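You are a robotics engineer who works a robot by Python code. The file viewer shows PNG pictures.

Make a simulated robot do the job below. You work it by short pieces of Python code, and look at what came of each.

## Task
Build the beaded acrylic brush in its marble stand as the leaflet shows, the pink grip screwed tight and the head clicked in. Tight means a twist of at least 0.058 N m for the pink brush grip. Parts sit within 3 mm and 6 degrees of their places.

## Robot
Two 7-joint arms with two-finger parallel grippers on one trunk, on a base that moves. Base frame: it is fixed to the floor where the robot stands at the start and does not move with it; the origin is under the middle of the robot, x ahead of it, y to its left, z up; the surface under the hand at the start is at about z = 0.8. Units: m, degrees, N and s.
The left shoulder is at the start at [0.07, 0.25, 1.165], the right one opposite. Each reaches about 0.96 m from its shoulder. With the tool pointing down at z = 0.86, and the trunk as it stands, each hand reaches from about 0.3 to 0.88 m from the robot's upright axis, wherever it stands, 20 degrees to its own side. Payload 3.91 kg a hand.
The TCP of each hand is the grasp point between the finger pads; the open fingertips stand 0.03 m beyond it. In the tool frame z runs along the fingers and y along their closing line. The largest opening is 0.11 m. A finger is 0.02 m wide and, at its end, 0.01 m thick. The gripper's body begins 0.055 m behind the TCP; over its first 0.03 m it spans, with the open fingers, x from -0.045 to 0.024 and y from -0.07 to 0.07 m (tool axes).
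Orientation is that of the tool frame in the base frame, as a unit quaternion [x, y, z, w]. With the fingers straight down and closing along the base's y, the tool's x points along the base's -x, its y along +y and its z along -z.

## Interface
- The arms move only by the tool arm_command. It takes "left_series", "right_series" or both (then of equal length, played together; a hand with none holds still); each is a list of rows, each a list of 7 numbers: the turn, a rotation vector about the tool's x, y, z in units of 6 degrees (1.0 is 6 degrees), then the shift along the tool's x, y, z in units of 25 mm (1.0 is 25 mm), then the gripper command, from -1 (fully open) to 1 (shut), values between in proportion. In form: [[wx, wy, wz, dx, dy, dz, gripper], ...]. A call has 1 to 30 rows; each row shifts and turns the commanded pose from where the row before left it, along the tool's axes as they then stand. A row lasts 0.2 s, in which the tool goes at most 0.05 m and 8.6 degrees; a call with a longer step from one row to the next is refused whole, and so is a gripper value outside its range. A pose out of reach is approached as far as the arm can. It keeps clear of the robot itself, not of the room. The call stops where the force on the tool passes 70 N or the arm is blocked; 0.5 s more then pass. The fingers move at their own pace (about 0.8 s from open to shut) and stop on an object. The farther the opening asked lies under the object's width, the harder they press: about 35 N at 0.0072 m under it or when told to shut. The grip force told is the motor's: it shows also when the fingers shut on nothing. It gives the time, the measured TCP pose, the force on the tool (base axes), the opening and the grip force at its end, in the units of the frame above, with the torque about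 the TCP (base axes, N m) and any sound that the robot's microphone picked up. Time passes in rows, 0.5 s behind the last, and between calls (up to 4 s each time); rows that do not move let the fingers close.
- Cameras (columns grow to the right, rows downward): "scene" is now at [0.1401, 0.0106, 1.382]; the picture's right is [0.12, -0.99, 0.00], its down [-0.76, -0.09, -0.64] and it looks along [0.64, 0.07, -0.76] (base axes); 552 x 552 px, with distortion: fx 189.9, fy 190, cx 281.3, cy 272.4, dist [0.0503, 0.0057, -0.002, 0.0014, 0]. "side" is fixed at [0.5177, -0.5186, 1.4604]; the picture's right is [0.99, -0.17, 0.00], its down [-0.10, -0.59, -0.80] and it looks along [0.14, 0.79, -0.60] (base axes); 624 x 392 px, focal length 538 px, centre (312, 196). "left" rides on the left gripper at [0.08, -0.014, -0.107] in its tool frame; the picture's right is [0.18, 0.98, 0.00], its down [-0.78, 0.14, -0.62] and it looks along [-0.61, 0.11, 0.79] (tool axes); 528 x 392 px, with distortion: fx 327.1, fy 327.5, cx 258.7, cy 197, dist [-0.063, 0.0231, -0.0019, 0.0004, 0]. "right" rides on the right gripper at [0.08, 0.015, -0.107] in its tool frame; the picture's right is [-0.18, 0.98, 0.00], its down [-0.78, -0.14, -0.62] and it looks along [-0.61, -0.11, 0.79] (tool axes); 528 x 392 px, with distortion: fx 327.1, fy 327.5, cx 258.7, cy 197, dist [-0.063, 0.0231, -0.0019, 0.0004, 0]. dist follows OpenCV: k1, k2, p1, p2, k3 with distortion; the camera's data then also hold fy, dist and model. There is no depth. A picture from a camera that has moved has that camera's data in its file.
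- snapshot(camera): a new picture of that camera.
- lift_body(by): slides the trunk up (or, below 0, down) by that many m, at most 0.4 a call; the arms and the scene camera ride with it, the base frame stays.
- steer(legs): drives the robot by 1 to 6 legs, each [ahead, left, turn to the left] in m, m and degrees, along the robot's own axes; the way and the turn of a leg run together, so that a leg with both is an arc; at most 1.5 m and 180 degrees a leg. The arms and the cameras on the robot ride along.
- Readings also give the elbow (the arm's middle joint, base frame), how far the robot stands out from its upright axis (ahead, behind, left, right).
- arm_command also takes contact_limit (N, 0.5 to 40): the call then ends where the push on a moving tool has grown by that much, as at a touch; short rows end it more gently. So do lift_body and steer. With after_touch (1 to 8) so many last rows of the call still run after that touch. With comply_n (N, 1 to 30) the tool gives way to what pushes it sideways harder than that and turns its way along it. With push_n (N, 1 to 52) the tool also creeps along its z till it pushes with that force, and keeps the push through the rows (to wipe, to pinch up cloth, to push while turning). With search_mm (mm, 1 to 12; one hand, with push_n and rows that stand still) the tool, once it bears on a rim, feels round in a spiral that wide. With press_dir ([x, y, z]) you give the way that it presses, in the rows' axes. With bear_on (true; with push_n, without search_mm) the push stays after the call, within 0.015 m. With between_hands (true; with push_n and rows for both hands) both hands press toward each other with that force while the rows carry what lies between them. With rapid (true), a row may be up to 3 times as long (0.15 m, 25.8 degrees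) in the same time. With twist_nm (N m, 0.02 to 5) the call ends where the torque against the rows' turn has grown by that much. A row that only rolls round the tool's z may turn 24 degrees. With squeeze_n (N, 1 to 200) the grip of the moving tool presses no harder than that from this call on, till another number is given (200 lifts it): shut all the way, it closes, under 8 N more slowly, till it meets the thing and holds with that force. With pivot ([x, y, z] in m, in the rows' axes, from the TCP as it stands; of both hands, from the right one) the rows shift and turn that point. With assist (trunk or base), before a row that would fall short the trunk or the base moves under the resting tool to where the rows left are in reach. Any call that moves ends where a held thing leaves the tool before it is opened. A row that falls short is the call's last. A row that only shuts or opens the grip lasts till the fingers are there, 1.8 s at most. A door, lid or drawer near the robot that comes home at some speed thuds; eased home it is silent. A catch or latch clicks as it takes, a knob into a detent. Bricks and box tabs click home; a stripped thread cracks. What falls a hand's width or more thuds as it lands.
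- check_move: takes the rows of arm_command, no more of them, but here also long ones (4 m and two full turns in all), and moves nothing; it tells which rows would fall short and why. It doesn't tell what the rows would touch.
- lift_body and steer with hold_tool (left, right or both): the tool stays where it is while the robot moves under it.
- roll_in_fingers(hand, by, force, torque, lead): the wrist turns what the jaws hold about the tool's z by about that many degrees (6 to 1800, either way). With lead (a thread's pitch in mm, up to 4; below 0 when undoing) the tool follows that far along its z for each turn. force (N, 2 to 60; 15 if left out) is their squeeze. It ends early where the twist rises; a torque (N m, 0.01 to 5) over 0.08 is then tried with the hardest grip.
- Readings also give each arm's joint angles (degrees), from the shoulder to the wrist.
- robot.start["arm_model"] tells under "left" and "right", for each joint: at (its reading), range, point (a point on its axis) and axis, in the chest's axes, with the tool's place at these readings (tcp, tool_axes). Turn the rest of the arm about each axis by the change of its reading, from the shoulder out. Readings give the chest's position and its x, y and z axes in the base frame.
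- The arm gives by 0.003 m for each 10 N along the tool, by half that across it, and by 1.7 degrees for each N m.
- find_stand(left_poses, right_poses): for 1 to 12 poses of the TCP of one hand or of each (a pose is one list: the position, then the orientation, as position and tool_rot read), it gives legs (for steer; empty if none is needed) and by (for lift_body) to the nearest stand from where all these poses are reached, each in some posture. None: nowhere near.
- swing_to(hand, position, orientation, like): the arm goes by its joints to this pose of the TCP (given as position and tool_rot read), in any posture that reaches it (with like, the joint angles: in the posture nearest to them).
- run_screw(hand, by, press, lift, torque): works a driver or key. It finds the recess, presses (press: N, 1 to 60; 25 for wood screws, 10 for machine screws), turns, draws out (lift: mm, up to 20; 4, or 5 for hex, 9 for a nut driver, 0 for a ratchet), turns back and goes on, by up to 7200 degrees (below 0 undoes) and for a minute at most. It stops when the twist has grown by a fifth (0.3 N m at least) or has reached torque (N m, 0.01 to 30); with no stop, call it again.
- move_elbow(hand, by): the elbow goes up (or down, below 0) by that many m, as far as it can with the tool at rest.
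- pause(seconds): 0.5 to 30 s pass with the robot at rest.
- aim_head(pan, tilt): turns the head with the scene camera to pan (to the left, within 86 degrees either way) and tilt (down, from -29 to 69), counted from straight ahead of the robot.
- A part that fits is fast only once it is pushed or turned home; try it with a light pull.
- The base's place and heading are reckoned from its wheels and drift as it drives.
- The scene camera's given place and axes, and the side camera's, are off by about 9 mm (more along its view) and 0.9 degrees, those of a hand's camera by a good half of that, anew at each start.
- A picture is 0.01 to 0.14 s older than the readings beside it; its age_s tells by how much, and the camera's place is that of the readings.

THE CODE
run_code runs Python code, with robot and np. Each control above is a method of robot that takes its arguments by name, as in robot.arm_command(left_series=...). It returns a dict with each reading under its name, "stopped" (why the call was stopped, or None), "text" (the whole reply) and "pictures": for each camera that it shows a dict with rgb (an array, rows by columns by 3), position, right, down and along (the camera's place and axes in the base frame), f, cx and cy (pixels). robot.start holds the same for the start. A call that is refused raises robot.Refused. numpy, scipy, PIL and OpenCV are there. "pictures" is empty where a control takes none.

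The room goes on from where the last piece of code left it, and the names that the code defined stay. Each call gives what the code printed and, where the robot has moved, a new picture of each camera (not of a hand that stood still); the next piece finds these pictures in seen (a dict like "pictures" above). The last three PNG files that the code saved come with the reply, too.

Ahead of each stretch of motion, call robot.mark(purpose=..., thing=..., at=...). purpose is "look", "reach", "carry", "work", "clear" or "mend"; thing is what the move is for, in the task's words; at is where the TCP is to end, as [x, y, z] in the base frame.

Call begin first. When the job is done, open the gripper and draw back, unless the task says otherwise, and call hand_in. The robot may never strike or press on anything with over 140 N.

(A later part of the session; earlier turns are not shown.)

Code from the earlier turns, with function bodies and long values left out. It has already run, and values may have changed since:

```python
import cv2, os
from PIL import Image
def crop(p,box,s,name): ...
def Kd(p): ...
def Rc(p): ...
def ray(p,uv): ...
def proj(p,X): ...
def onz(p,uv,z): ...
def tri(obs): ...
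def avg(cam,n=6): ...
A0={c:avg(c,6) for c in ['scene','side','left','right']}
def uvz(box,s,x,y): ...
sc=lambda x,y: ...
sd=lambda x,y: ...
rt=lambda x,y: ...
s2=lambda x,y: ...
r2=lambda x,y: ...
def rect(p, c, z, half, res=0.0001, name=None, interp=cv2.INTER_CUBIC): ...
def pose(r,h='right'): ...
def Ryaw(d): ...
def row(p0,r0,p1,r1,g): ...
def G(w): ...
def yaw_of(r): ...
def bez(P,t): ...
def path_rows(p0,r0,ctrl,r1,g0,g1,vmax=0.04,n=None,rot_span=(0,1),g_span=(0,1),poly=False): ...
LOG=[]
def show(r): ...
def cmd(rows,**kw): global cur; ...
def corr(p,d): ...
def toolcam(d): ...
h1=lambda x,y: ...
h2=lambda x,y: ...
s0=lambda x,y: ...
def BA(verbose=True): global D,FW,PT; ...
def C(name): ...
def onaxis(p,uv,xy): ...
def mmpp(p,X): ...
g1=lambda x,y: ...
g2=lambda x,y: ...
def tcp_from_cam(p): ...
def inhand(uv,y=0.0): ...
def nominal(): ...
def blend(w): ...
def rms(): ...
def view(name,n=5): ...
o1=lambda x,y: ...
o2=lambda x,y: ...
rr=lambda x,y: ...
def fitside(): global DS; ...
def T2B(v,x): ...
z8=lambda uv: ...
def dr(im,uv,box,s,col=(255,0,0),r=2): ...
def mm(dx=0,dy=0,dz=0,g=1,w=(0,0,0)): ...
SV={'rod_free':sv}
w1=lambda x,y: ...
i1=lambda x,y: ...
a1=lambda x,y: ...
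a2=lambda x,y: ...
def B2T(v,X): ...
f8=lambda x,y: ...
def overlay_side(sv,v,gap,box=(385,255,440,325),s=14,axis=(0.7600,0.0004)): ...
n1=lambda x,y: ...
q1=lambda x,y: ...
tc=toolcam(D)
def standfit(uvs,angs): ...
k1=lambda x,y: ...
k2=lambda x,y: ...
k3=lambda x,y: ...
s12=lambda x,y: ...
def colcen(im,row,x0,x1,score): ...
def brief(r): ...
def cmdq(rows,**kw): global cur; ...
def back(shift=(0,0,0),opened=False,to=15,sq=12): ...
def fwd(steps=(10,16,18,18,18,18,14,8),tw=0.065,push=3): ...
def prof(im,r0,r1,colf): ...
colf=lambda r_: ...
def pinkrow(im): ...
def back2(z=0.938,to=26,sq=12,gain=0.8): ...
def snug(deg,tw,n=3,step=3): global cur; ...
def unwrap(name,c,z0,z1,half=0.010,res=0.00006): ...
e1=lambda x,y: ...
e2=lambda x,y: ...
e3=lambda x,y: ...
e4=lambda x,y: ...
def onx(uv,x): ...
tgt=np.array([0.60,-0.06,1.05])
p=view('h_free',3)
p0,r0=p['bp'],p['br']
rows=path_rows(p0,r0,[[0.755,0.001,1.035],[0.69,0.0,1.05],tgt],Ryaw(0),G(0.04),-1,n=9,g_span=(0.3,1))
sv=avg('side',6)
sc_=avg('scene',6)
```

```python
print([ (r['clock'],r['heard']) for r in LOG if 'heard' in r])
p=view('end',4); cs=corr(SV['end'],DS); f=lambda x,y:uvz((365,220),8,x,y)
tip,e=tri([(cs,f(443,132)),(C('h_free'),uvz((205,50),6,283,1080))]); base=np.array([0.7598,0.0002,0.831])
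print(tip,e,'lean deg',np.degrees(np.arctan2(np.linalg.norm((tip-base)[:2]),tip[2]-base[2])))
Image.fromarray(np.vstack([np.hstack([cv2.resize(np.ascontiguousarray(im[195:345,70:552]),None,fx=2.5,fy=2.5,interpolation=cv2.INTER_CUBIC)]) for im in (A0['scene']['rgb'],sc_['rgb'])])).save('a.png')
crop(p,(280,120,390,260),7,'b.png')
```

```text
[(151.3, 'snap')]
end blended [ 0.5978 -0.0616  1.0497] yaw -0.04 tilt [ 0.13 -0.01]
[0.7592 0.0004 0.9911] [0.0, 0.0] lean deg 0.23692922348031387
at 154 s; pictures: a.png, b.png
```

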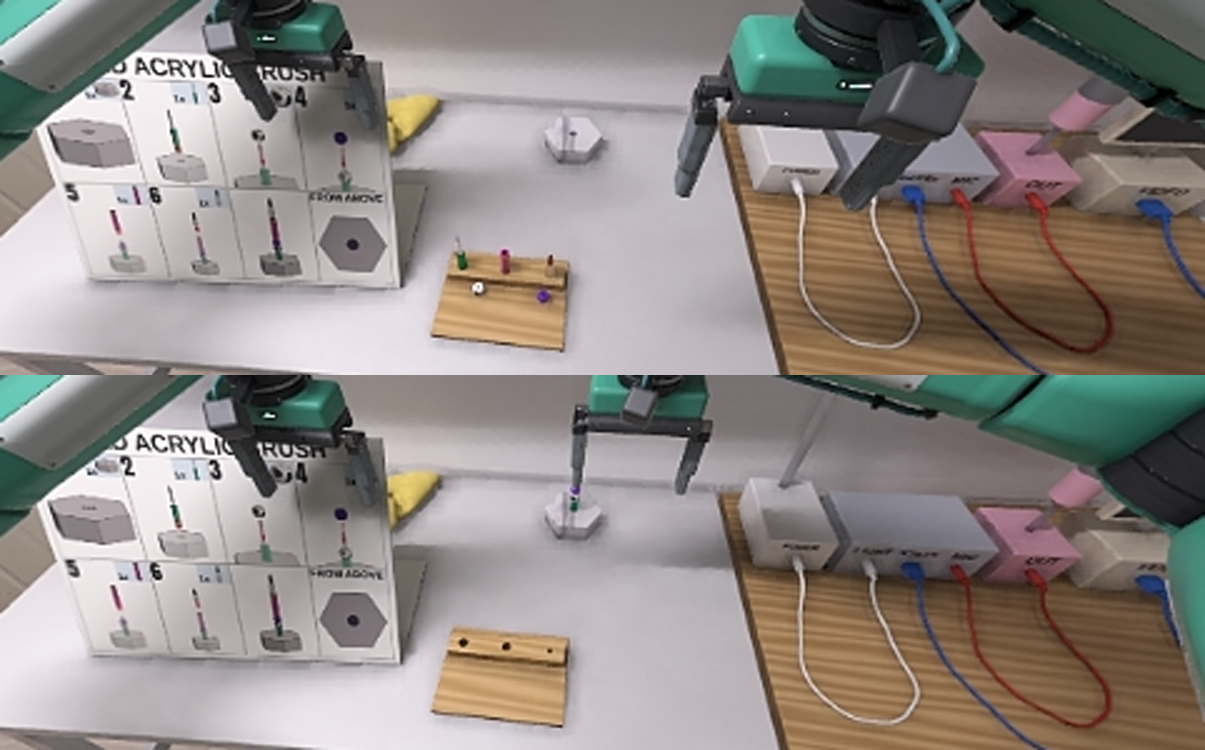

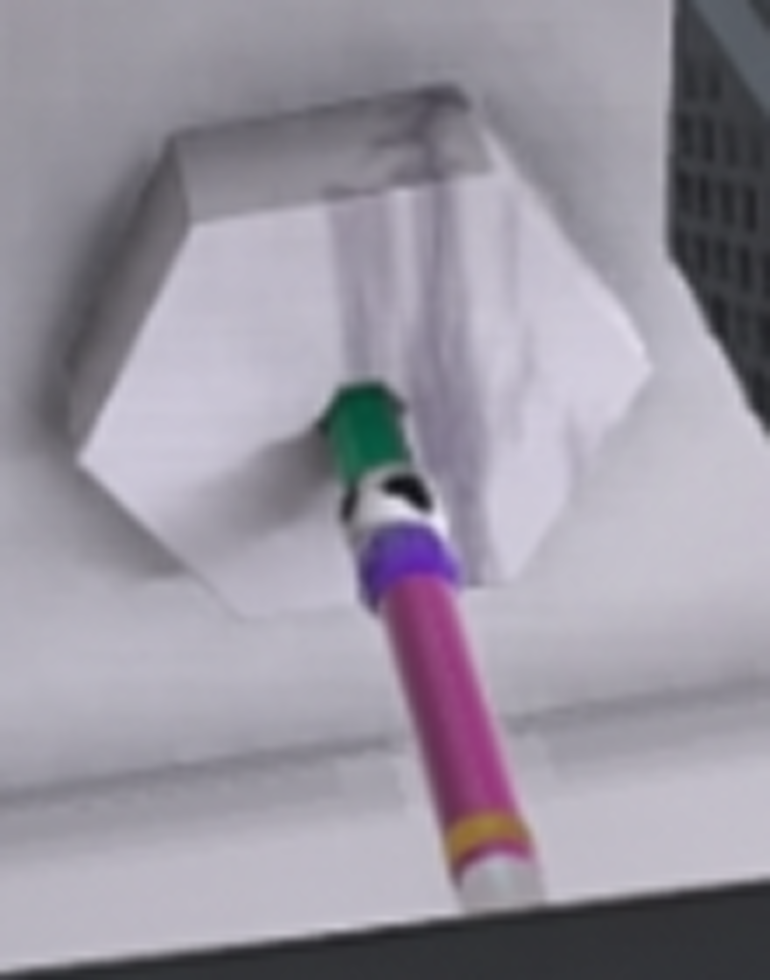

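Request:
hand_in()

```text
Handed in.
```

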